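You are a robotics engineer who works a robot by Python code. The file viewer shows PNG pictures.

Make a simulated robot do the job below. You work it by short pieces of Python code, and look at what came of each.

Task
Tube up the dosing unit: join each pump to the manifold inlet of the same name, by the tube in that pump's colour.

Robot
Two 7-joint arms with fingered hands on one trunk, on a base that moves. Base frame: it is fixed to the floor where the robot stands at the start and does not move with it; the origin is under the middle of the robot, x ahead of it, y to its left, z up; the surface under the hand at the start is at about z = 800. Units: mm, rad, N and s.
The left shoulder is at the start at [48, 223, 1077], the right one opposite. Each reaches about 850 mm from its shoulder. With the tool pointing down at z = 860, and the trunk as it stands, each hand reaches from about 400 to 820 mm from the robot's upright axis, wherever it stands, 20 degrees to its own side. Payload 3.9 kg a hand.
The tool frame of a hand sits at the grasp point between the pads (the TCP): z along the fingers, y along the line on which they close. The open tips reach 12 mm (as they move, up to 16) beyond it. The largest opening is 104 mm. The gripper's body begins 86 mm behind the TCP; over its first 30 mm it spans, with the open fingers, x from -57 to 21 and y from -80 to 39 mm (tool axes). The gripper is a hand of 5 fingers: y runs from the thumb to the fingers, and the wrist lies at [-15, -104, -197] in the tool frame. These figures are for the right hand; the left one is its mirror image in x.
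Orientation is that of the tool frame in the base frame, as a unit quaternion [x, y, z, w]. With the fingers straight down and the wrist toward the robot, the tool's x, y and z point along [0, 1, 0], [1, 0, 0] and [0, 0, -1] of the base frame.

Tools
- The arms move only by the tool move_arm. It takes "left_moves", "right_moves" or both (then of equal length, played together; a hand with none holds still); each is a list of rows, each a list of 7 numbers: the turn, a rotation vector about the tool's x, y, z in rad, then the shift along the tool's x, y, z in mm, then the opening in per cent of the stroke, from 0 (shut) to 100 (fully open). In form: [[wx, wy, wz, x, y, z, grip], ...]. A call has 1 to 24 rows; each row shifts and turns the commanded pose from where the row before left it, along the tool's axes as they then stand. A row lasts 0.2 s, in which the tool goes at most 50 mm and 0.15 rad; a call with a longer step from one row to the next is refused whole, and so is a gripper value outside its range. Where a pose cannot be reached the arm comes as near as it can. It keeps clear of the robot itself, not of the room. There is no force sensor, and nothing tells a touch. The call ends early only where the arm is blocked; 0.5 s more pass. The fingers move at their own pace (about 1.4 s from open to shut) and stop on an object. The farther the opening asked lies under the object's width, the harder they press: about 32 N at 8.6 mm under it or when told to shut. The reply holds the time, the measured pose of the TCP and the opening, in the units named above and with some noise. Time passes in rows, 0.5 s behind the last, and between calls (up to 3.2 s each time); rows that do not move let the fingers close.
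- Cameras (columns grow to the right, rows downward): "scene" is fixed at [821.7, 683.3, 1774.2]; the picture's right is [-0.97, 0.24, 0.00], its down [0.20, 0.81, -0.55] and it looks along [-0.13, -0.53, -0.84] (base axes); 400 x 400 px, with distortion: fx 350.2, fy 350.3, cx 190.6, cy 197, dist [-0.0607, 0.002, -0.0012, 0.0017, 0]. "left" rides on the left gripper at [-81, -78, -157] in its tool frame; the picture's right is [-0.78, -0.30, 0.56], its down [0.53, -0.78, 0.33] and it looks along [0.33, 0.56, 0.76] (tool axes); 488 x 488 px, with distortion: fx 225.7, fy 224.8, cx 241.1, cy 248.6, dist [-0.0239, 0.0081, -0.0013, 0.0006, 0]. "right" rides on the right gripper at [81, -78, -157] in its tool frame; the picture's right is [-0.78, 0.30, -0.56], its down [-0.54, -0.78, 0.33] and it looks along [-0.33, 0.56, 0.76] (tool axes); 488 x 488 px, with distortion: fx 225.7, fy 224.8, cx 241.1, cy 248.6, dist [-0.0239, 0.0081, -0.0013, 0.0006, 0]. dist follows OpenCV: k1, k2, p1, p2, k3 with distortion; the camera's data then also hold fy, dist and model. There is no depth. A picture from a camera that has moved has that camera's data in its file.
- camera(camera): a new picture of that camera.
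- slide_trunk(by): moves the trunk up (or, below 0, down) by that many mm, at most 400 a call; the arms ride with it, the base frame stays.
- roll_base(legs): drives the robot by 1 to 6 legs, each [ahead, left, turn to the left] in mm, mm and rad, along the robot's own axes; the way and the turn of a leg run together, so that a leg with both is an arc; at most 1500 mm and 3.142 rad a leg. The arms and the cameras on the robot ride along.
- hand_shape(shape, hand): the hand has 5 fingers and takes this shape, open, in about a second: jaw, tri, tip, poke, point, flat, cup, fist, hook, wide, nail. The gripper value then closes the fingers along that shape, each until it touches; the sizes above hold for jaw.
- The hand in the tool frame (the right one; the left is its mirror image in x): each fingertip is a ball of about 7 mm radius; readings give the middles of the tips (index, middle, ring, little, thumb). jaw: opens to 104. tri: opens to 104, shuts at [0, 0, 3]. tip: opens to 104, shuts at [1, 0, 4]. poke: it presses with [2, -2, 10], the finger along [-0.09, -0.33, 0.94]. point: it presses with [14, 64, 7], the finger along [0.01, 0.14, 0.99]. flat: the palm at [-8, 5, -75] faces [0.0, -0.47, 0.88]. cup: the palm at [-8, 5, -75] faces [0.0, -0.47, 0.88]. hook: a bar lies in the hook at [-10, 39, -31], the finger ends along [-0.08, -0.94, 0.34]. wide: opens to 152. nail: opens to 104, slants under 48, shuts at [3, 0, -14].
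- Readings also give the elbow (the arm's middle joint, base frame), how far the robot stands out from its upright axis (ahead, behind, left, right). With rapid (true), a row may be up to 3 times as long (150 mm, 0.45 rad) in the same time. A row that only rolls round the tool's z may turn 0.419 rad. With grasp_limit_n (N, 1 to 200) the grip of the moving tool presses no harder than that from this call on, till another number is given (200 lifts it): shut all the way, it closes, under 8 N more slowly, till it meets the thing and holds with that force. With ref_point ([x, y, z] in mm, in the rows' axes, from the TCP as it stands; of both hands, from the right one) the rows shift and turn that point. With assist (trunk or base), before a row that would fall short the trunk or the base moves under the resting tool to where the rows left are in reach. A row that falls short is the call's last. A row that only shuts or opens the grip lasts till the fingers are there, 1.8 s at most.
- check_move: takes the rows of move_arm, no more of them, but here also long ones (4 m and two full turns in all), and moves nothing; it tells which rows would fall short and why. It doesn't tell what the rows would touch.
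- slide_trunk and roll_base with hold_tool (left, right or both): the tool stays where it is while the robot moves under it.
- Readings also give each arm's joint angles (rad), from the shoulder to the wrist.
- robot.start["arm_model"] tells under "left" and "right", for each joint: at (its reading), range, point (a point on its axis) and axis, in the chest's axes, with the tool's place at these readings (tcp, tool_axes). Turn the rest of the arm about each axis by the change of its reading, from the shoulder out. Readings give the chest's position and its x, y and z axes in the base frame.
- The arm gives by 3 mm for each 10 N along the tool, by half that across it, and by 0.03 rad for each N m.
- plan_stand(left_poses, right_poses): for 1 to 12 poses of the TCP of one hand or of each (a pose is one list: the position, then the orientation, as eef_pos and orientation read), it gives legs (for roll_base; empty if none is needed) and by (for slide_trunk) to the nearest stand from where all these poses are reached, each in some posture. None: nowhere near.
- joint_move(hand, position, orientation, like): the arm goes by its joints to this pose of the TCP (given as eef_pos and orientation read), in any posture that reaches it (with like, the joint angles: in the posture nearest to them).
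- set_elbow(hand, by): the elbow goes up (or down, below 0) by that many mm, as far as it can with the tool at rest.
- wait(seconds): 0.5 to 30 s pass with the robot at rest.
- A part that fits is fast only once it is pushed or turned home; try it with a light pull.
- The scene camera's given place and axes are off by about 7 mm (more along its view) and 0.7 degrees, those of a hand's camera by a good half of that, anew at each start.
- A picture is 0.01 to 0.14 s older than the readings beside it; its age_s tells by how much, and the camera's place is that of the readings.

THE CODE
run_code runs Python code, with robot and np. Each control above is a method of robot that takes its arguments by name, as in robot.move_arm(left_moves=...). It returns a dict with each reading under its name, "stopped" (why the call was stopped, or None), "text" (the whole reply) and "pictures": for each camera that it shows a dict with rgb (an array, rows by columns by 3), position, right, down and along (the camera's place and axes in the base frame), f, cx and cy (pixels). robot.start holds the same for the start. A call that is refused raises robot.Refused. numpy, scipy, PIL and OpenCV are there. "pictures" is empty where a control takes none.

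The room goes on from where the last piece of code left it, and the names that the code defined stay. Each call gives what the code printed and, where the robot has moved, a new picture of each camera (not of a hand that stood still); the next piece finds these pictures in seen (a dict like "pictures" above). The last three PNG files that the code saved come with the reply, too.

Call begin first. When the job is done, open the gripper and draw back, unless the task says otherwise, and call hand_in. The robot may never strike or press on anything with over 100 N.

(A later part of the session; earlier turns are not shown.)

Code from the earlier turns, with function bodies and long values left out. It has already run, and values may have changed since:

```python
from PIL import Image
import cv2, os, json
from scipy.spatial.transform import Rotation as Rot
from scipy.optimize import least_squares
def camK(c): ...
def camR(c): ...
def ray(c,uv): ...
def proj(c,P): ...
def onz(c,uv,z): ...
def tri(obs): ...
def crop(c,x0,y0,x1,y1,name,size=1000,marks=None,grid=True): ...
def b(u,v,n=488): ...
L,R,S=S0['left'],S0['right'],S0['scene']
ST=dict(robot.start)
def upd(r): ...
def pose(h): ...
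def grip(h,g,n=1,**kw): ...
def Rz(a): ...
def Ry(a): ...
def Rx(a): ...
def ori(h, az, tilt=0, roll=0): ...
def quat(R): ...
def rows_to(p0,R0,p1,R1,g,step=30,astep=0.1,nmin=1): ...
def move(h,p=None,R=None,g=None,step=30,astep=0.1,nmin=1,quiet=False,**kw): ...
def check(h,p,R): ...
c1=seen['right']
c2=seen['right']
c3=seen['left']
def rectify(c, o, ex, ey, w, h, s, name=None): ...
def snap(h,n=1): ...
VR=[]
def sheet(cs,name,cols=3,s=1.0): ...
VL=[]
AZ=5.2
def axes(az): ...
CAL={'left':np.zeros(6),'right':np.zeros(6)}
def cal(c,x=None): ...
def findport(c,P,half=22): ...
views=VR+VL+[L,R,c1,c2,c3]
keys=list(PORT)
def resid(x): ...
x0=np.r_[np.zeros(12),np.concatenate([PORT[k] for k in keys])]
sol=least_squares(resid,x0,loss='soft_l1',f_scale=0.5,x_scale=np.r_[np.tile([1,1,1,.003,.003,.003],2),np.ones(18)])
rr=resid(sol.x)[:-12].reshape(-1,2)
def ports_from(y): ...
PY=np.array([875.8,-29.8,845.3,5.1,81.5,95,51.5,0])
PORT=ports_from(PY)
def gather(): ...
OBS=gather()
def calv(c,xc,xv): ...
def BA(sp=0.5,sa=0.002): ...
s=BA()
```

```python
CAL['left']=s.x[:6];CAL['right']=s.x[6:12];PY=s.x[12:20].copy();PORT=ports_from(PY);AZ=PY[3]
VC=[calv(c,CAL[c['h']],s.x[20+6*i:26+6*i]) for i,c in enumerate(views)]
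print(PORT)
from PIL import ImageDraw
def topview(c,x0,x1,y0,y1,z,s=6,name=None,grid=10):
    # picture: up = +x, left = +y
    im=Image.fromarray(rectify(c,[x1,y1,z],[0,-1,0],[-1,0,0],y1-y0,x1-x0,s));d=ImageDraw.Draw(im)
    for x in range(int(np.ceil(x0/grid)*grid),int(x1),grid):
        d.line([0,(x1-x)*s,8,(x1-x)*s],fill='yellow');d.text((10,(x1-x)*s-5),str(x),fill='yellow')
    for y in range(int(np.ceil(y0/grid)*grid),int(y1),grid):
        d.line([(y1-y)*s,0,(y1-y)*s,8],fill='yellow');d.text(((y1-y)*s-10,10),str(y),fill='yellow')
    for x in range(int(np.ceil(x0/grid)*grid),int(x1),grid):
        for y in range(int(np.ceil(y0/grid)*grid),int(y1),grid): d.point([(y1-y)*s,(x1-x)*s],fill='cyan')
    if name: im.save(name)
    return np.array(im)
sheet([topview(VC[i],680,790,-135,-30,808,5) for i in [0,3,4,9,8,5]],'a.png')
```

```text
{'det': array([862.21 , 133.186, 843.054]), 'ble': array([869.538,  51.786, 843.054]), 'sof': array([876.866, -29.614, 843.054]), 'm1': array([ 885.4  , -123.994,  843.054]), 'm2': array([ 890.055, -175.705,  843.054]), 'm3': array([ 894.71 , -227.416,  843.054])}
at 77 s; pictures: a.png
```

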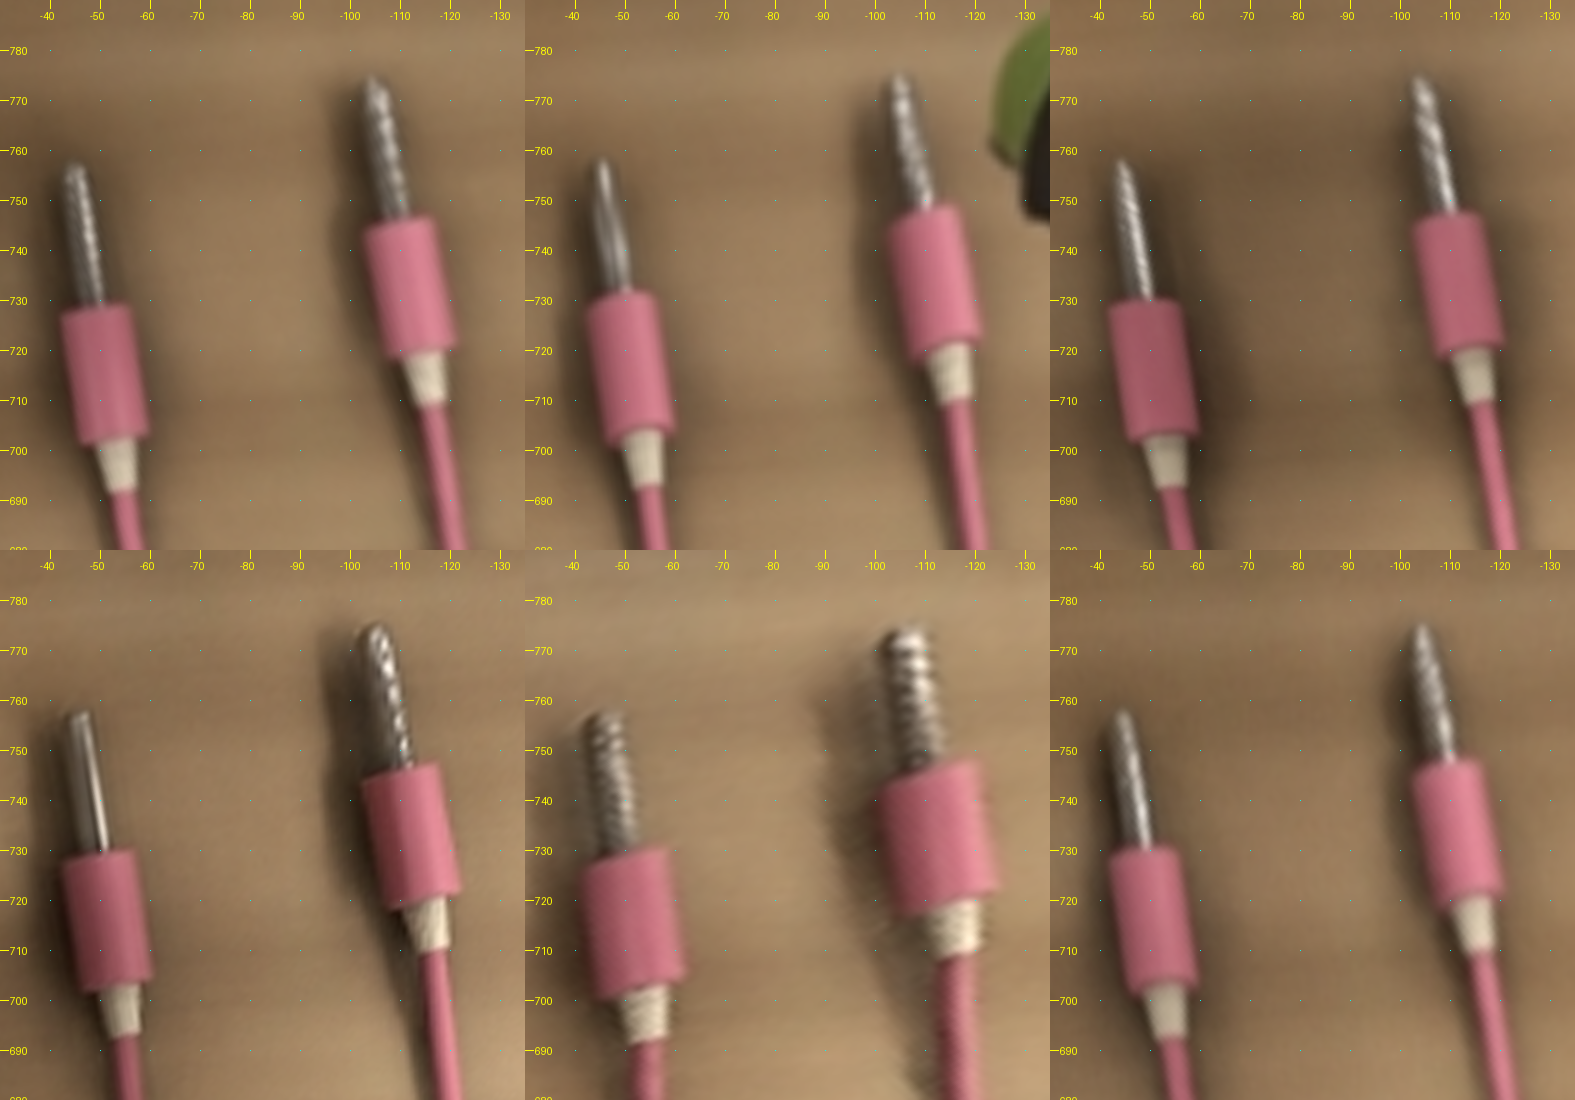

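```python
ZT=800.5
PINCH={'right':np.array([0.5,0,3.3]),'left':np.array([-0.5,0,3.3])}
def dirv(az,el=0): a=np.radians(az);e=np.radians(el); return np.array([np.cos(a)*np.cos(e),np.sin(a)*np.cos(e),np.sin(e)])
def grasp_pose(h,cxy,az,tilt=30,back=4,z=808.2):
    Rg=ori(h,az,tilt,0); P=np.array([cxy[0],cxy[1],z])-dirv(az)*back
    return P-Rg@PINCH[h],Rg
move('left',[730,230,960],ori('left',-100,30,-15))
pg,Rg=grasp_pose('right',(733,-112),9.9)
print(pg,check('right',pg,Rg))
move('right',pg+[0,0,90],Rg,g=32)
move('right',pg+[0,0,25],Rg,step=20)
print(ST['right_fingertips'],ST['right_elbow'],ST['right_joint angles'])
cr=snap('right');cl=snap('left')
def tips(h):
    p,Rr=pose(h); return p+np.array(ST[h+'_fingertips'])@Rr.T
print(tips('right'))
crop(cr,170,230,330,390,'a.png',800,marks=proj(cal(cr),[[733,-112,808],[774.5,-105,808],tips('right')[0],tips('right')[4]]))
crop(cl,0,0,488,488,'b.png',1000,marks=proj(cal(cl),[[733,-112,808],[774.5,-105,808],tips('right')[0],tips('right')[4]]))
```

```text
left at [728.4 231.8 960.3] err [-1.6  1.8  0.3] ang 0.29 grip 29.2
[ 727.008 -113.046  810.808] every row is in reach
right fingertips at the last pose, as now bent (base frame): [[731.0, -137.0, 808.0], [694.0, -115.0, 847.0], [676.0, -115.0, 846.0], [663.0, -117.0, 847.0], [723.0, -90.0, 808.0]]
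right at [ 725.7 -112.9  900.2] err [-1.308  0.146 -0.608] ang 0.43 grip 33.5
right at [ 726.3 -113.4  836.8] err [-0.708 -0.354  0.992] ang 0.31 grip 33.5
[[0.3, 24.5, 4.5], [-8.3, -3.6, -46.9], [-24.6, -7.7, -55.0], [-36.9, -7.9, -62.4], [0.0, -24.9, 3.1]] [509.3, -293.0, 1126.6] [1.904, 0.595, -2.079, 1.974, -2.225, 1.641, -0.11]
[[ 733.071 -137.088  833.109]
 [ 695.343 -115.172  873.132]
 [ 676.745 -114.313  871.913]
 [ 662.578 -116.625  872.112]
 [ 723.484  -88.616  834.075]]
at 84 s; pictures: scene, right, left, a.png, b.png
```

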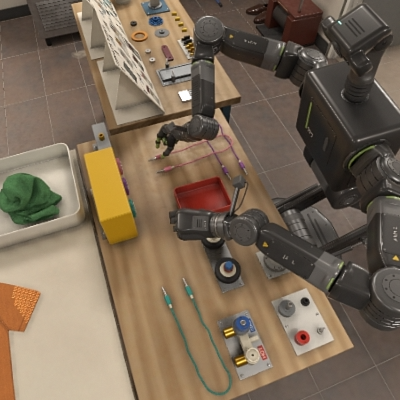

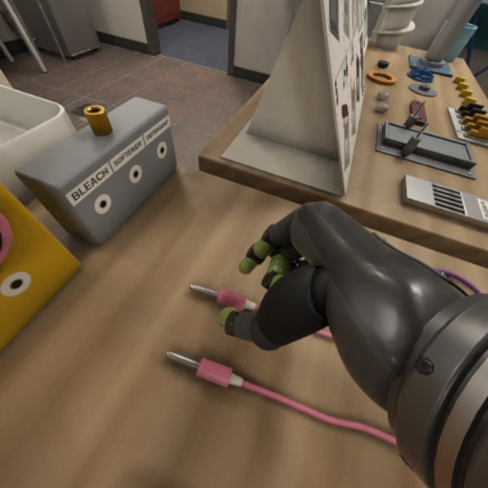

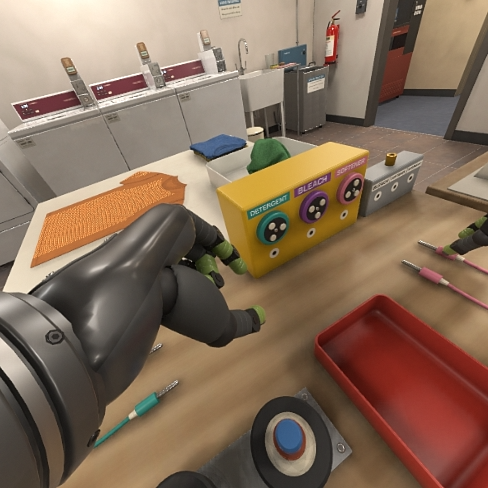

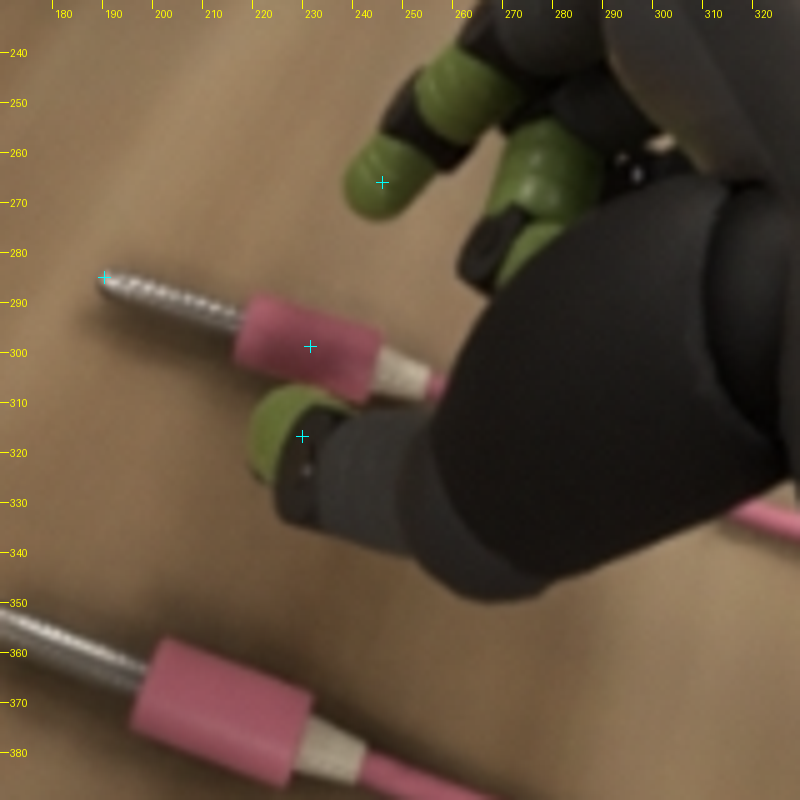

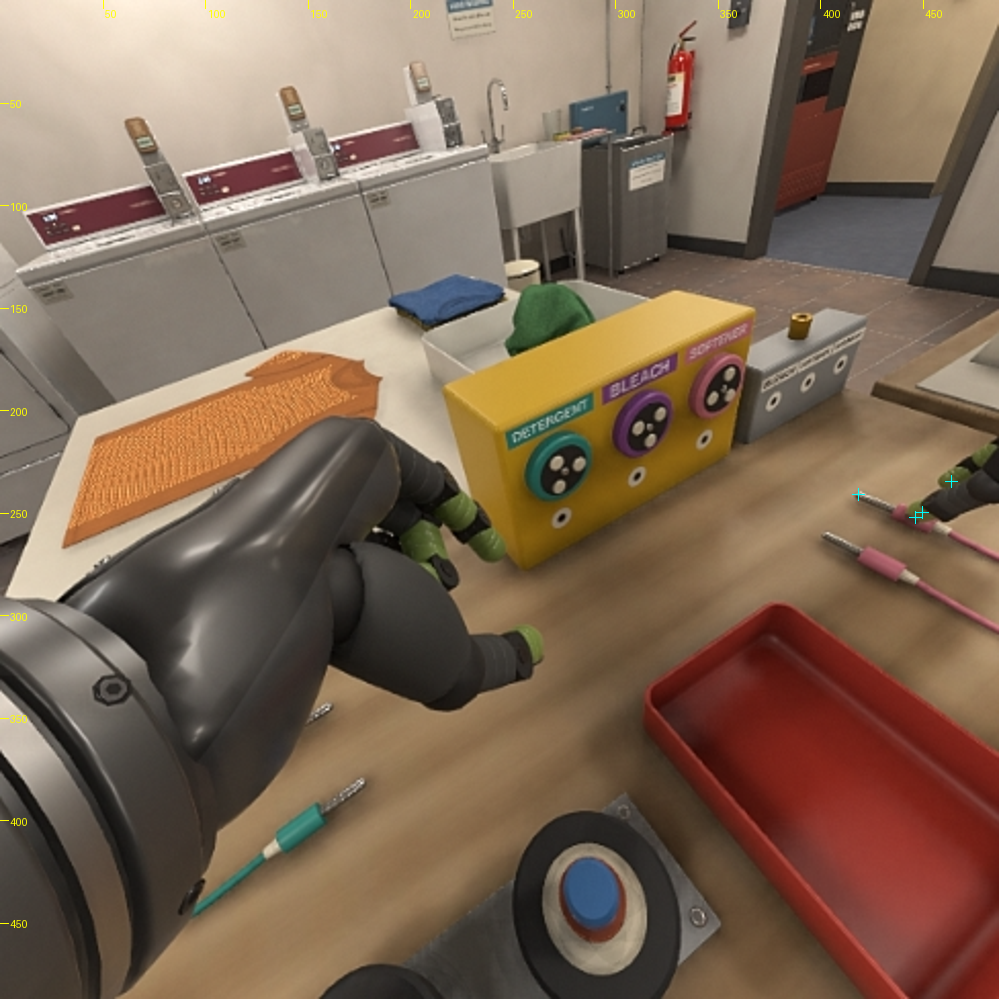

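```python
move('right',pg+[0,0,6],Rg,step=10)
move('right',pg,Rg,step=3)
print(tips('right')[[0,4]])
ca=snap('right')
r=grip('right',0,grasp_limit_n=200)
r=upd(robot.wait(seconds=0.5))
print(ST['right_grip_width'],ST['right_fingertips'],pose('right')[0]);print(tips('right')[[0,4]])
cr=snap('right')
crop(ca,170,230,310,350,'a.png',800);crop(cr,170,230,310,350,'b.png',800)
```

```text
right at [ 727.7 -113.3  816.6] err [ 0.692 -0.254 -0.208] ang 0.62 grip 33.5
right at [ 727.3 -112.9  812.1] err [0.292 0.146 1.292] ang 0.4 grip 34.0
[[ 734.129 -136.566  808.375]
 [ 725.369  -87.847  809.518]]
6.5 [[1.1, 10.8, 4.5], [-8.3, -3.6, -46.9], [-24.6, -7.7, -55.0], [-36.9, -7.9, -62.4], [1.0, -14.1, 2.4]] [ 727.6 -114.   812.3]
[[ 732.676 -124.069  808.992]
 [ 727.148  -99.759  810.696]]
at 87 s; pictures: scene, right, a.png, b.png
```

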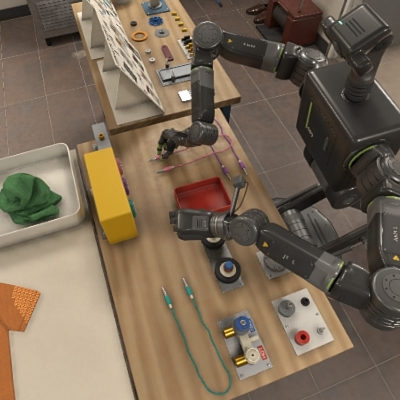

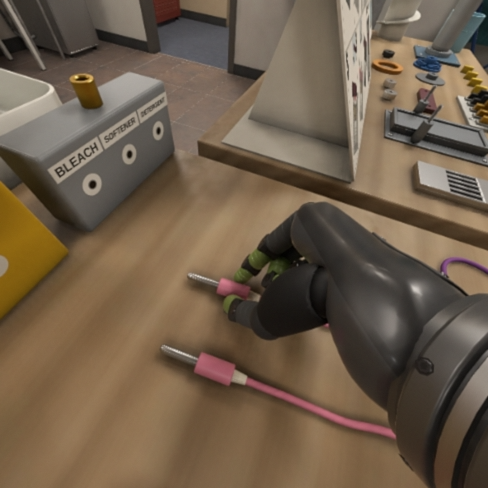

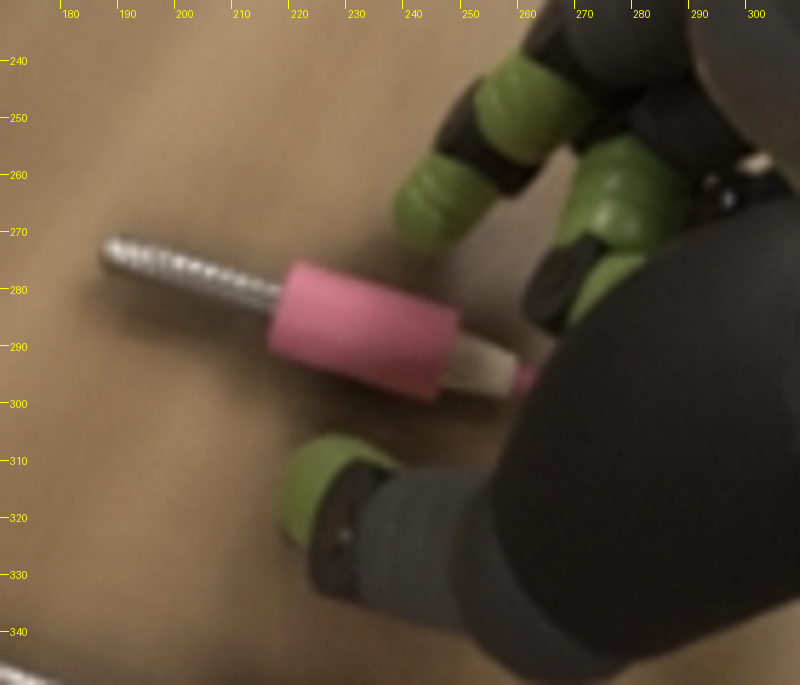

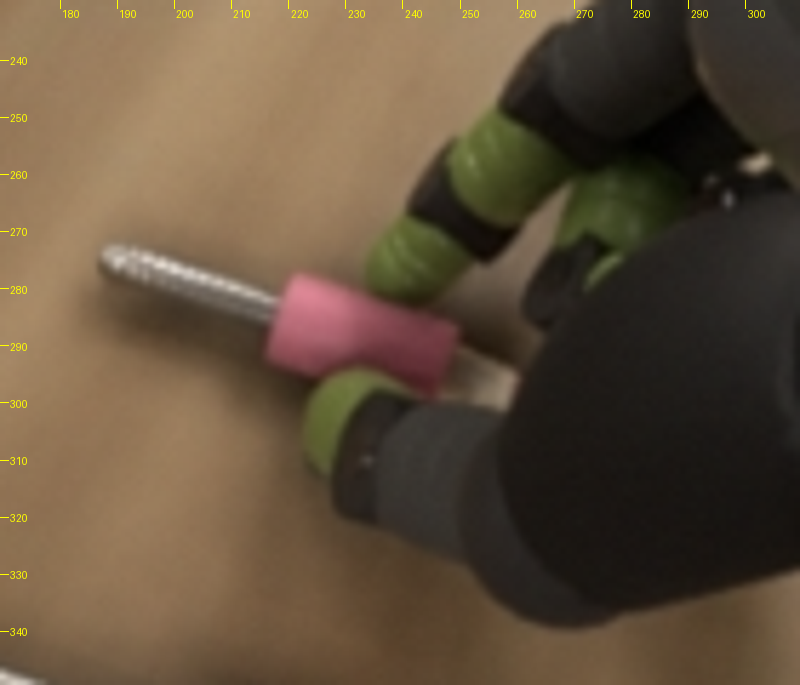

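```python
cg=cr
p,Rr=pose('right')
move('right',p+[0,0,36],Rr,step=8)
print(ST['right_grip_width'],ST['right_fingertips'])
cr=snap('right');crop(cr,170,230,310,350,'a.png',800)
upd(robot.wait(seconds=3));cr2=snap('right');crop(cr2,170,230,310,350,'b.png',800)
cl=snap('left');crop(cl,400,190,488,280,'c.png',800)
print(ST['right_grip_width'],ST['right_fingertips'])
```

```text
right at [ 727.4 -113.8  846.3] err [-0.2  0.2 -2. ] ang 0.11 grip 6.4
6.4 [[0.9, 8.8, 3.9], [-9.5, -3.0, -58.5], [-24.7, -5.1, -64.9], [-36.9, -4.6, -70.6], [1.4, -12.6, 3.3]]
7.1 [[0.9, 8.8, 3.9], [-9.5, -3.0, -58.5], [-24.9, -3.9, -65.7], [-36.9, -4.6, -70.6], [1.8, -11.5, 3.5]]
at 92 s; pictures: scene, right, a.png, b.png, c.png
```

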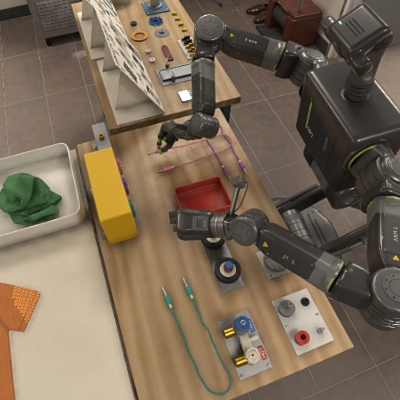

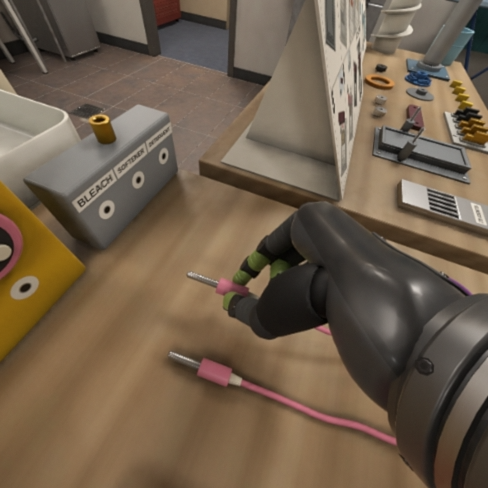

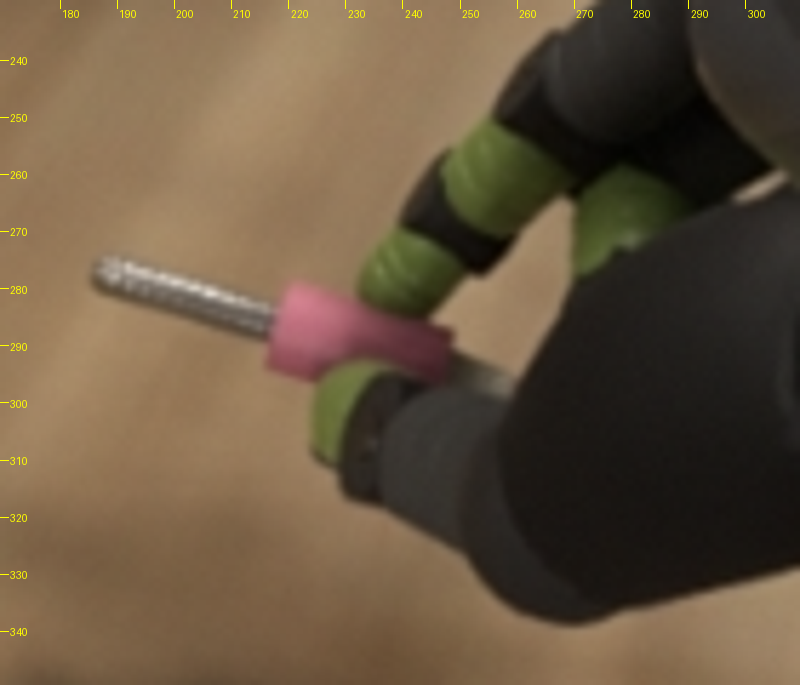

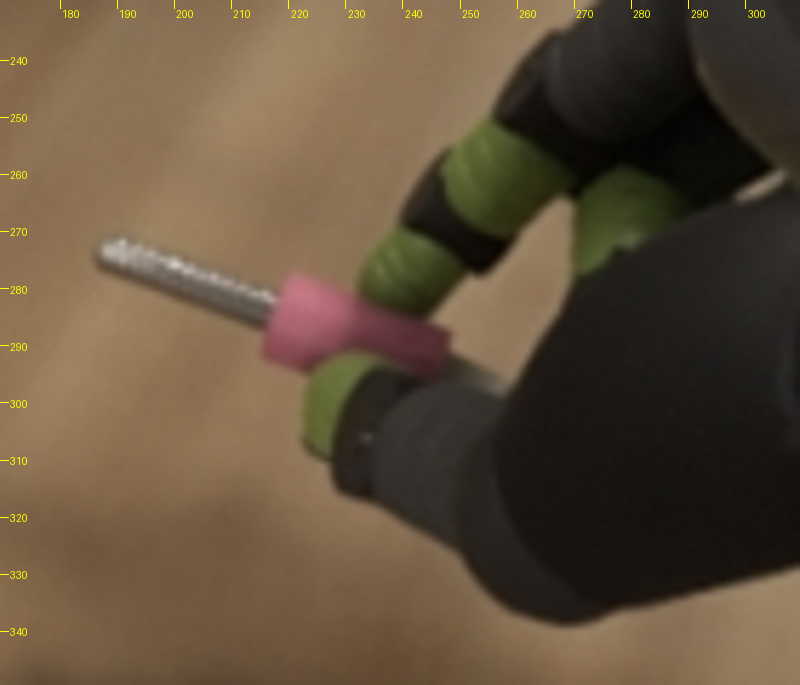

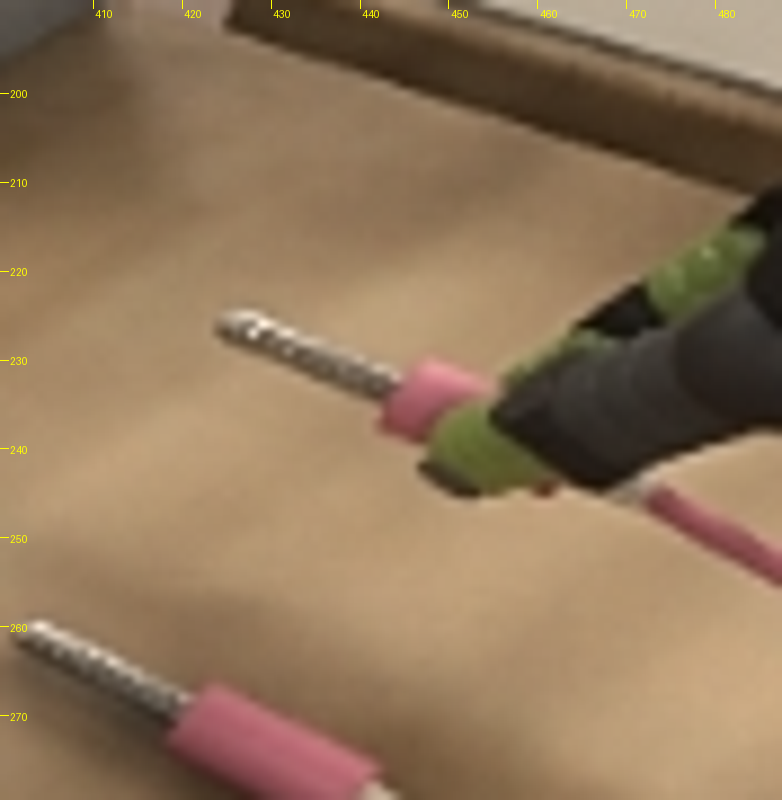

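```python
def cropim(c,x0,y0,x1,y1,s):
    return np.array(Image.fromarray(c['rgb']).crop((x0,y0,x1,y1)).resize((int((x1-x0)*s),int((y1-y0)*s)),Image.BICUBIC))
ims=[cropim(cr,180,255,270,315,5),cropim(cr2,180,255,270,315,5)]
for i in range(4):
    upd(robot.wait(seconds=1.5));c=snap('right');ims.append(cropim(c,180,255,270,315,5));print(ST['time_s'],ST['right_grip_width'],ST['right_fingertips'][0],ST['right_fingertips'][4])
sheet(ims,'a.png',2,1.5)
```

```text
93.0 6.3 [0.9, 8.8, 3.9] [1.8, -11.5, 3.5]
94.5 6.3 [0.9, 8.8, 3.9] [1.8, -11.5, 3.5]
96.0 6.3 [0.9, 8.8, 3.9] [1.8, -11.5, 3.5]
97.5 6.3 [0.9, 8.8, 3.9] [1.8, -11.5, 3.5]
at 98 s; pictures: scene, a.png
```

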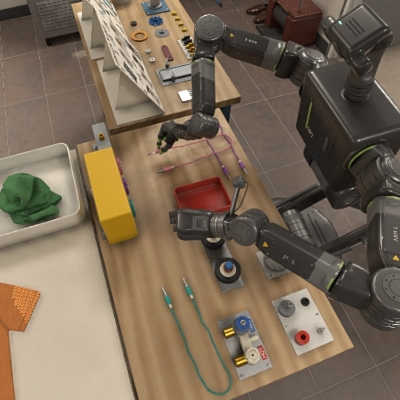

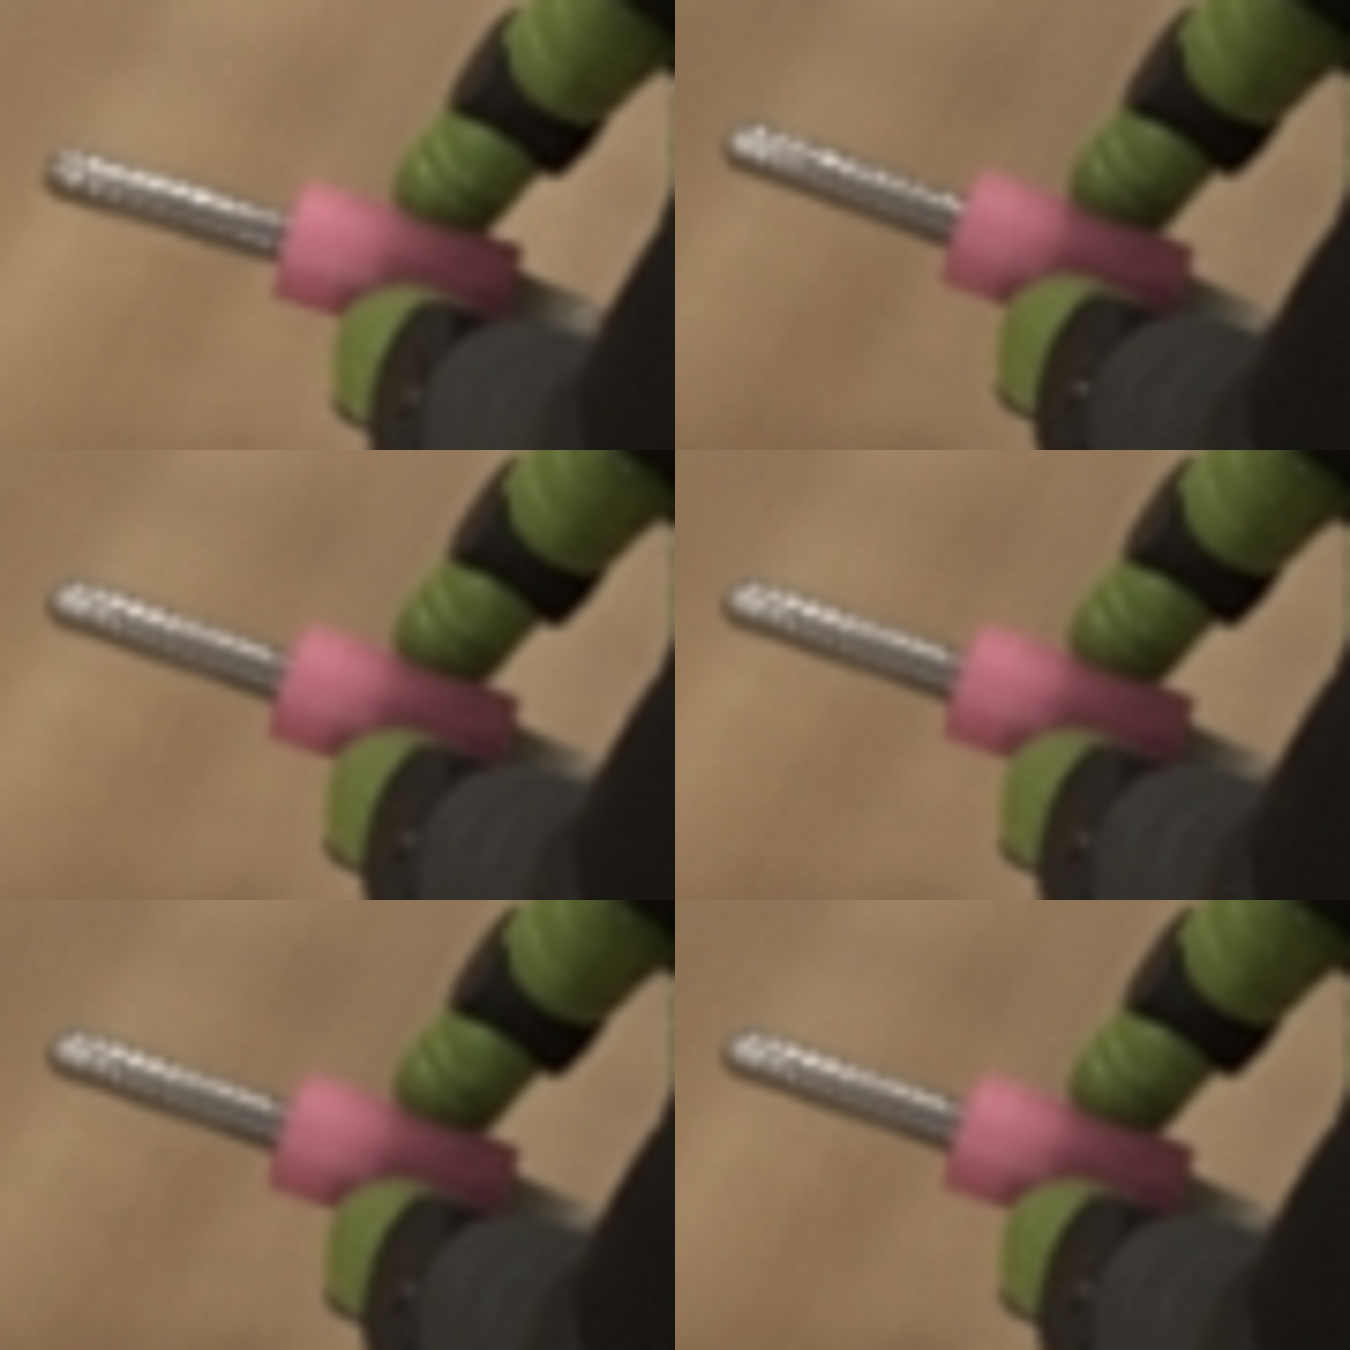

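```python
HS=np.array([[0,18,-5,13],[0,-18,-5,13],[0,32,-35,16],[-25,15,-45,28],[-15,15,-75,40],[5,-35,-40,22],[0,-35,-75,30],[-15,-25,-110,45],[-15,-70,-160,45],[-15,-104,-197,58],[81,-78,-157,28],[50,-85,-165,20]],float)
def spheres(h,p,Rr):
    s=HS.copy()
    if h=='left': s[:,0]*=-1
    s[:,:3]=p+s[:,:3]@Rr.T; return s
def boxd(P,lo,hi):
    n,e=axes(AZ);Q=np.c_[(P-PORT['sof'])@n,-(P-PORT['sof'])@e,P[:,2]]
    return np.linalg.norm(np.maximum(np.maximum(np.array(lo)-Q,Q-np.array(hi)),0),axis=1)
def envclear(s):
    P=s[:,:3]
    d=np.minimum.reduce([boxd(P,[-14,-45,800],[80,208,958]),boxd(P,[0,-228,800],[50,-68,895]),boxd(P,[-335,55,800],[-140,210,845]),boxd(P,[-290,225,800],[-170,450,875]),P[:,2]-800])
    return (d-s[:,3]).min()
def nomcam(h,p,Rr):
    c0=VC[5] if h=='right' else VC[6]; v=views[5] if h=='right' else views[6]
    c=dict(v);Rc=camR(v)@v['tR']@Rr.T
    c['position']=p+Rr@(v['tR'].T@(v['position']-v['tp']));c['right'],c['down'],c['along']=Rc;return c
def segd(a,b,s):
    d=b-a;t=np.clip((s[:,:3]-a)@d/(d@d),0,1);return (np.linalg.norm(a+t[:,None]*d-s[:,:3],axis=1)-s[:,3]).min()
def observer(ho,T,others,n=6000,seed=0,azr=(-170,-50)):
    rng=np.random.default_rng(seed);out=[]
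    so=np.vstack([spheres(h,p,Rr) for h,p,Rr in others]);cw=nomcam(*others[0])['position']
    dw=(T-cw)/np.linalg.norm(T-cw)
    sg=1 if ho=='left' else -1
    for i in range(n):
        o=(rng.uniform(*azr),rng.uniform(0,55),rng.uniform(-45,15));Rr=ori(ho,*o)
        p=np.array([rng.uniform(650,830),T[1]+sg*rng.uniform(80,330),rng.uniform(850,1000)])
        s=spheres(ho,p,Rr);ec=envclear(s)
        if ec<25: continue
        hc=(np.linalg.norm(s[:,None,:3]-so[None,:,:3],axis=2)-s[:,None,3]-so[None,:,3]).min()
        if hc<45: continue
        c=nomcam(ho,p,Rr);Q=camR(c)@(T-c['position'])
        if Q[2]<50 or np.abs(Q[:2]/Q[2]).max()>0.8: continue
        if segd(c['position'],T,s[:10])<20 or segd(c['position'],T-[10,0,0],so[(so[:,3]>14)])<8: continue
        dv=(T-c['position']);D=np.linalg.norm(dv);dv/=D
        nn,_=axes(AZ)
        if dv@nn<0.45: continue
        a=dv-nn*(dv@nn);bb=dw-nn*(dw@nn);sn=np.linalg.norm(np.cross(a,bb))/np.linalg.norm(a)/np.linalg.norm(bb)
        out.append((Q[2]/sn/max(np.linalg.norm(a),.3)**.5,p,o,ec,hc,D,sn,c['position']))
    out.sort(key=lambda x:x[0]);return out
nrm,ee=axes(AZ)
Ri=ori('right',AZ,30,0)
oth=[('right',PORT['m2']-nrm*d+[0,0,3],Ri) for d in (50,20,80)]
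cand=observer('left',PORT['m2']-nrm*10,oth,20000)
for x in cand[:10]: print(round(x[0]),x[1].round(),np.round(x[2]),round(x[3]),round(x[4]),round(x[5]),round(x[6],2),x[7].round(),check('left',x[1],ori('left',*x[2]))[:60].replace('\n',' '))
```

```text
at 98 s; pictures: none, as the robot has not moved
```

```python
from collections import Counter
def observer(ho,T,others,n=6000,seed=0,azr=(-170,-50),mn=0.3):
    rng=np.random.default_rng(seed);out=[];cnt=Counter()
    so=np.vstack([spheres(h,p,Rr) for h,p,Rr in others]);cw=nomcam(*others[0])['position']
    s0=spheres(*others[0])
    dw=(T-cw)/np.linalg.norm(T-cw);nn,_=axes(AZ)
    sg=1 if ho=='left' else -1
    for i in range(n):
        o=(rng.uniform(*azr),rng.uniform(0,55),rng.uniform(-45,15));Rr=ori(ho,*o)
        p=np.array([rng.uniform(600,830),T[1]+sg*rng.uniform(60,330),rng.uniform(840,1000)])
        s=spheres(ho,p,Rr);ec=envclear(s)
        if ec<20: cnt['env']+=1;continue
        hc=(np.linalg.norm(s[:,None,:3]-so[None,:,:3],axis=2)-s[:,None,3]-so[None,:,3]).min()
        if hc<35: cnt['hand']+=1;continue
        c=nomcam(ho,p,Rr);Q=camR(c)@(T-c['position'])
        if Q[2]<50 or np.abs(Q[:2]/Q[2]).max()>0.85: cnt['fov']+=1;continue
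        if segd(c['position'],T,s[:10])<10: cnt['self']+=1;continue
        if segd(c['position'],T,s0)<3: cnt['occ']+=1;continue
        dv=(T-c['position']);D=np.linalg.norm(dv);dv/=D
        if dv@nn<mn: cnt['graz']+=1;continue
        a=dv-nn*(dv@nn);bb=dw-nn*(dw@nn);sn=np.linalg.norm(np.cross(a,bb))/np.linalg.norm(a)/np.linalg.norm(bb)
        out.append((Q[2]/sn,p,o,ec,hc,D,sn,c['position']))
    print(cnt)
    out.sort(key=lambda x:x[0]);return out
cand=observer('left',PORT['m2']-nrm*10,oth,20000)
def showc(cand,h='left',k=10):
    for x in cand[:k]: print(round(x[0]),x[1].round(),np.round(x[2]),round(x[3]),round(x[4]),round(x[5]),round(x[6],2),x[7].round(),check(h,x[1],ori(h,*x[2]))[:60].replace('\n',' '))
showc(cand)
```

```text
Counter({'hand': 7119, 'env': 6806, 'occ': 2486, 'fov': 1030, 'self': 905, 'graz': 187})
468 [786.  70. 889.] [-113.    9.  -45.] 21 104 396 0.71 [604.  85. 954.] every row is in reach left fingertips at the last pose, as n
481 [772. 102. 860.] [-103.   11.  -11.] 22 85 380 0.57 [ 654.   78. 1011.] every row is in reach left fingertips at the last pose, as n
501 [782. 137. 908.] [-118.    3.  -40.] 36 158 450 0.71 [604. 151. 980.] every row is in reach left fingertips at the last pose, as n
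530 [771. 147. 864.] [-88.  41. -13.] 21 192 460 0.68 [ 654.  186. 1013.] every row is in reach left fingertips at the last pose, as n
536 [769. 102. 879.] [-112.   10.  -25.] 29 123 416 0.64 [617. 106. 999.] every row is in reach left fingertips at the last pose, as n
537 [777. 126. 867.] [-127.    7.  -27.] 24 155 447 0.72 [625. 164. 979.] every row is in reach left fingertips at the last pose, as n
539 [764.  -3. 885.] [-146.    2.  -43.] 23 39 396 0.73 [608.  92. 948.] every row is in reach left fingertips at the last pose, as n
541 [795. 152. 945.] [-115.    8.  -42.] 30 172 469 0.66 [ 616.  170. 1017.] every row is in reach left fingertips at the last pose, as n
542 [642.  58. 894.] [-167.   53.    0.] 21 69 429 0.57 [ 699.  150. 1054.] every row is in reach left fingertips at the last pose, as n
554 [780.  55. 872.] [-161.    4.  -42.] 23 95 439 0.79 [661. 190. 942.] every row is in reach left fingertips at the last pose, as n
at 98 s; pictures: scene
```

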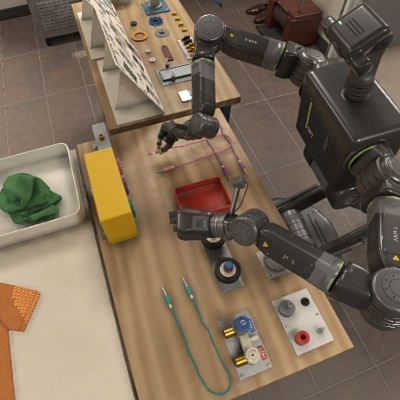

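```python
move('left',[765,110,950],ori('left',-110,15,-30));print(ST['left_elbow'])
move('left',[775,75,905],ori('left',-113,12,-35));print(ST['left_elbow'])
pt=PORT['m2']-nrm*72+[0,0,4]
print(check('right',pt+nrm*55,Ri)[:200])
move('right',pt,Ri,step=15)
print(ST['right_grip_width'],ST['right_fingertips'][0],ST['right_fingertips'][4],ST['right_elbow'])
def look(T,hw=45):
    global cr,cl
    cr=snap('right');cl=snap('left')
    for c,nm in [(cr,'a.png'),(cl,'b.png')]:
        u=proj(cal(c),T);z=(camR(c)@(T-c['position']))[2];w=int(hw*225/z*1.15)
        crop(c,int(u[0]-w),int(u[1]-w*.75),int(u[0]+w),int(u[1]+w*.75),nm,1200)
look(pt+nrm*25,55)
```

```text
left at [763.9 107.8 951.7] err [-1.1 -2.2  1.7] ang 0.38 grip 29.2
[503.5, 515.9, 1098.3]
left at [775.3  77.  903.6] err [ 0.3  2.  -1.4] ang 0.25 grip 29.2
[519.1, 487.5, 1047.3]
every row is in reach
right fingertips at the last pose, as now bent (base frame): [[876.0, -185.0, 843.0], [835.0, -177.0, 892.0], [818.0, -178.0, 890.0], [804.0, -178.0, 889.0], [872.0, -165.0, 844.
right at [ 817.9 -180.9  844.6] err [-0.445  1.261 -2.454] ang 0.35 grip 5.9
5.9 [0.9, 8.8, 3.9] [0.3, -11.2, 2.0] [509.5, -302.6, 1117.6]
at 103 s; pictures: scene, right, left, a.png, b.png
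```

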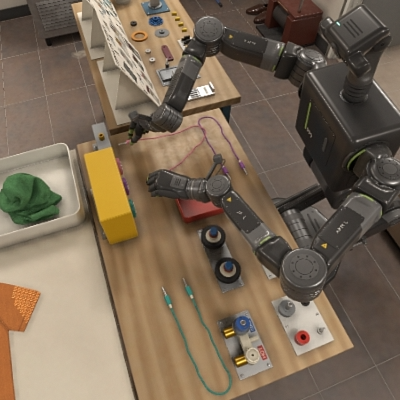

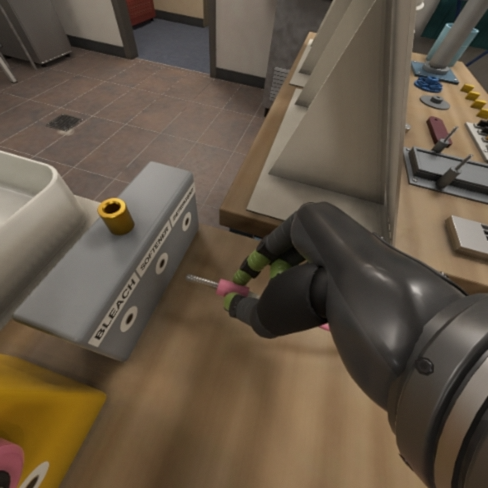

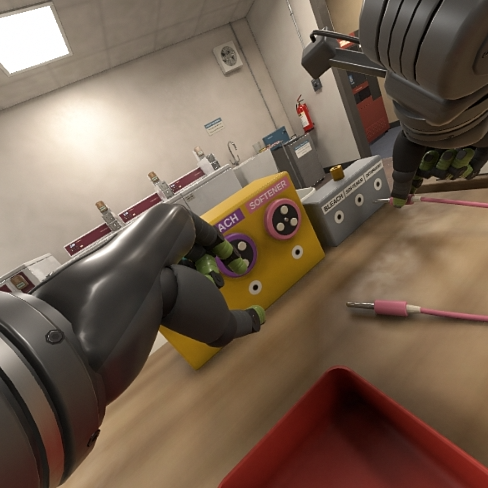

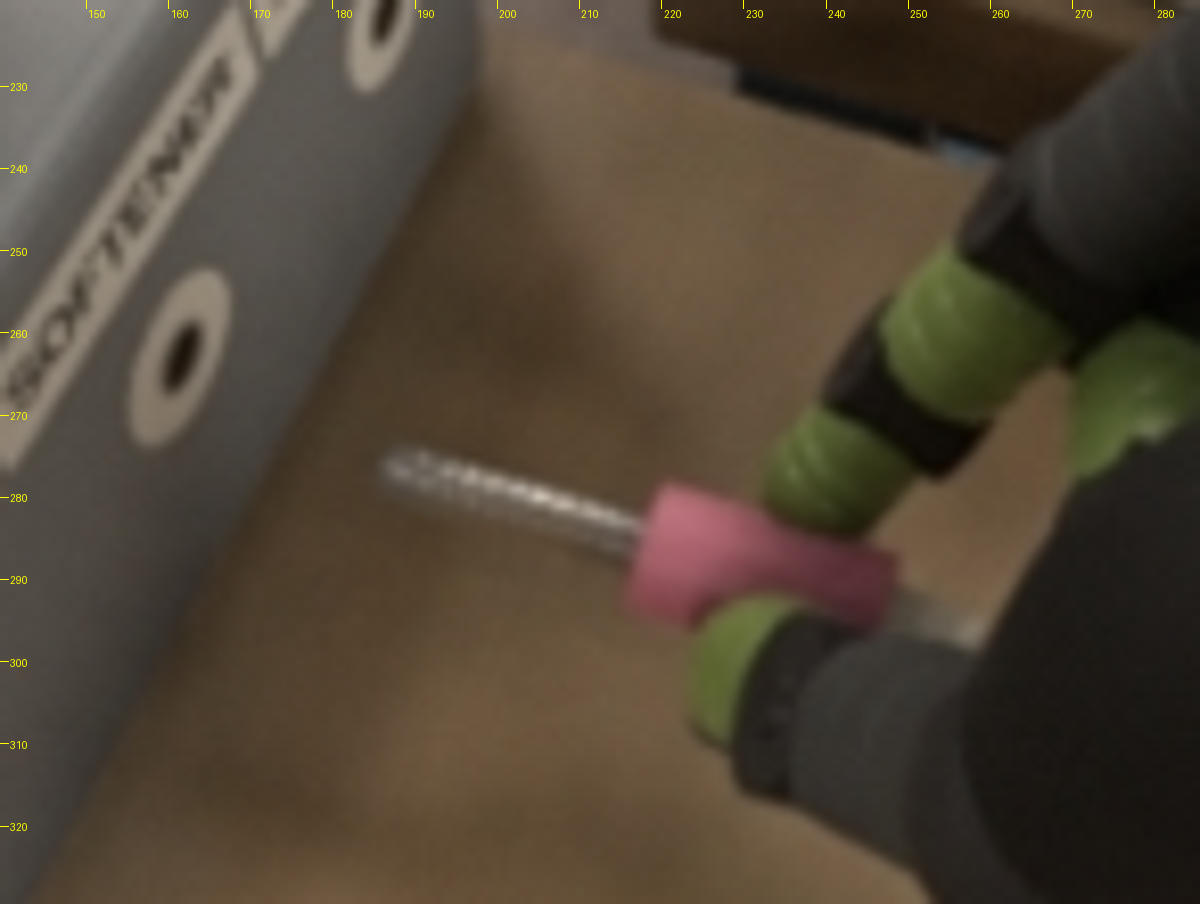

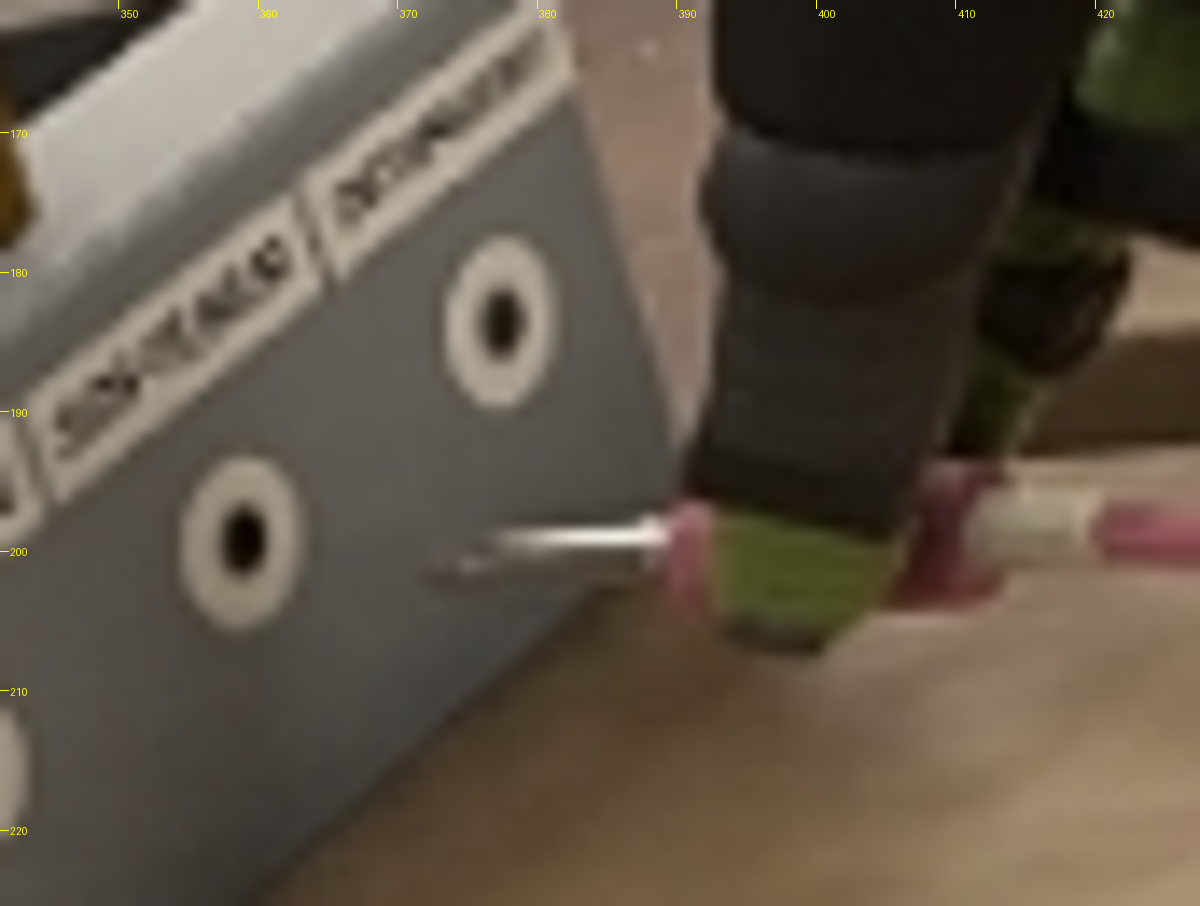

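```python
PLUGGED=set()
def register(c,verbose=True,skip=()):
    ob=[]
    for k,P in PORT.items():
        if k in PLUGGED or k in skip: continue
        f=findport(cal(c),P,half=17)
        if f is not None and f[1]>(0.78 if k[0]=='m' else 0.86): ob.append((k,f[0]))
    if not ob:
        if verbose: print(c['h'],'no ports')
        return cal(c)
    def res(x):
        d=calv(c,CAL[c['h']],x)
        return np.r_[((np.atleast_2d(proj(d,[PORT[k] for k,_ in ob]))-np.array([u for _,u in ob]))/0.15).ravel(),x/np.array([.6]*3+[.0015]*3)]
    s=least_squares(res,np.zeros(6),x_scale='jac',loss='soft_l1',f_scale=2)
    if verbose: print(c['h'],[k for k,_ in ob],'corr',s.x*[1,1,1,1e3,1e3,1e3],'res',np.abs(s.fun[:-6]).max().round(2)*.15)
    d=calv(c,CAL[c['h']],s.x);d['corr']=s.x;return d
CROPS={}
def zoom(c,T,hw,nm,plug=None,asp=.6,W=1400):
    u=proj(c,T);z=(camR(c)@(T-c['position']))[2];w=int(hw*225/z*1.15)
    box=(int(u[0]-w),int(u[1]-w*asp),int(u[0]+w),int(u[1]+w*asp))
    s=crop(c,*box,nm,W);CROPS[c['h']]=(box,s)
    if plug is not None:
        im=Image.open(nm);d=ImageDraw.Draw(im)
        for pl in outline(c,*plug):
            q=(pl-np.array(box[:2])+.5)*s;d.line([tuple(x) for x in q],fill=(0,255,255),width=1)
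        im.save(nm)
def px(h,X,Y):
    box,s=CROPS[h];return np.array([X/s+box[0]-.5,Y/s+box[1]-.5])
RB,LB,RS,LS=6.5,27,2.9,28
def outline(c,F,d):
    a=np.cross(d,[0,0,1.]);a/=np.linalg.norm(a);b_=np.cross(d,a);t=np.linspace(0,2*np.pi,40)
    circ=np.outer(np.cos(t),a)+np.outer(np.sin(t),b_);out=[]
    for prof in ([(0,RB),(-LB,RB)],[(0,RS)]+[(LS-RS+RS*np.sin(q),RS*np.cos(q)) for q in np.linspace(0,1.57,6)],[(-LB,4.2),(-LB-10,3)]):
        P=np.vstack([F+d*x+circ*r for x,r in prof]);uv=proj(c,P).astype(np.float32)
        hh=cv2.convexHull(uv)[:,0];out.append(np.vstack([hh,hh[:1]]))
    return out
def look(T,hw=45,plug=None,hs=('right','left')):
    global CV
    CV={}
    for h,nm in zip(hs,['a.png','b.png']):
        CV[h]=register(snap(h));zoom(CV[h],T,hw,nm,plug)
p,Rr=pose('right')
move('right',p-nrm*32,Rr,step=15)
look(pose('right')[0]+nrm*10,45)
```

```text
right at [ 786.8 -185.6  847. ] err [ 0.771 -1.831  2.4  ] ang 0.5 grip 5.9
right ['m2', 'm3'] corr [ 0.714 -0.725  1.433  0.057  0.644  0.665] res 0.0675
left ['ble', 'sof', 'm1'] corr [ 1.121  0.629  1.621  0.227  0.961 -0.845] res 0.0465
at 104 s; pictures: scene, right, a.png, b.png
```

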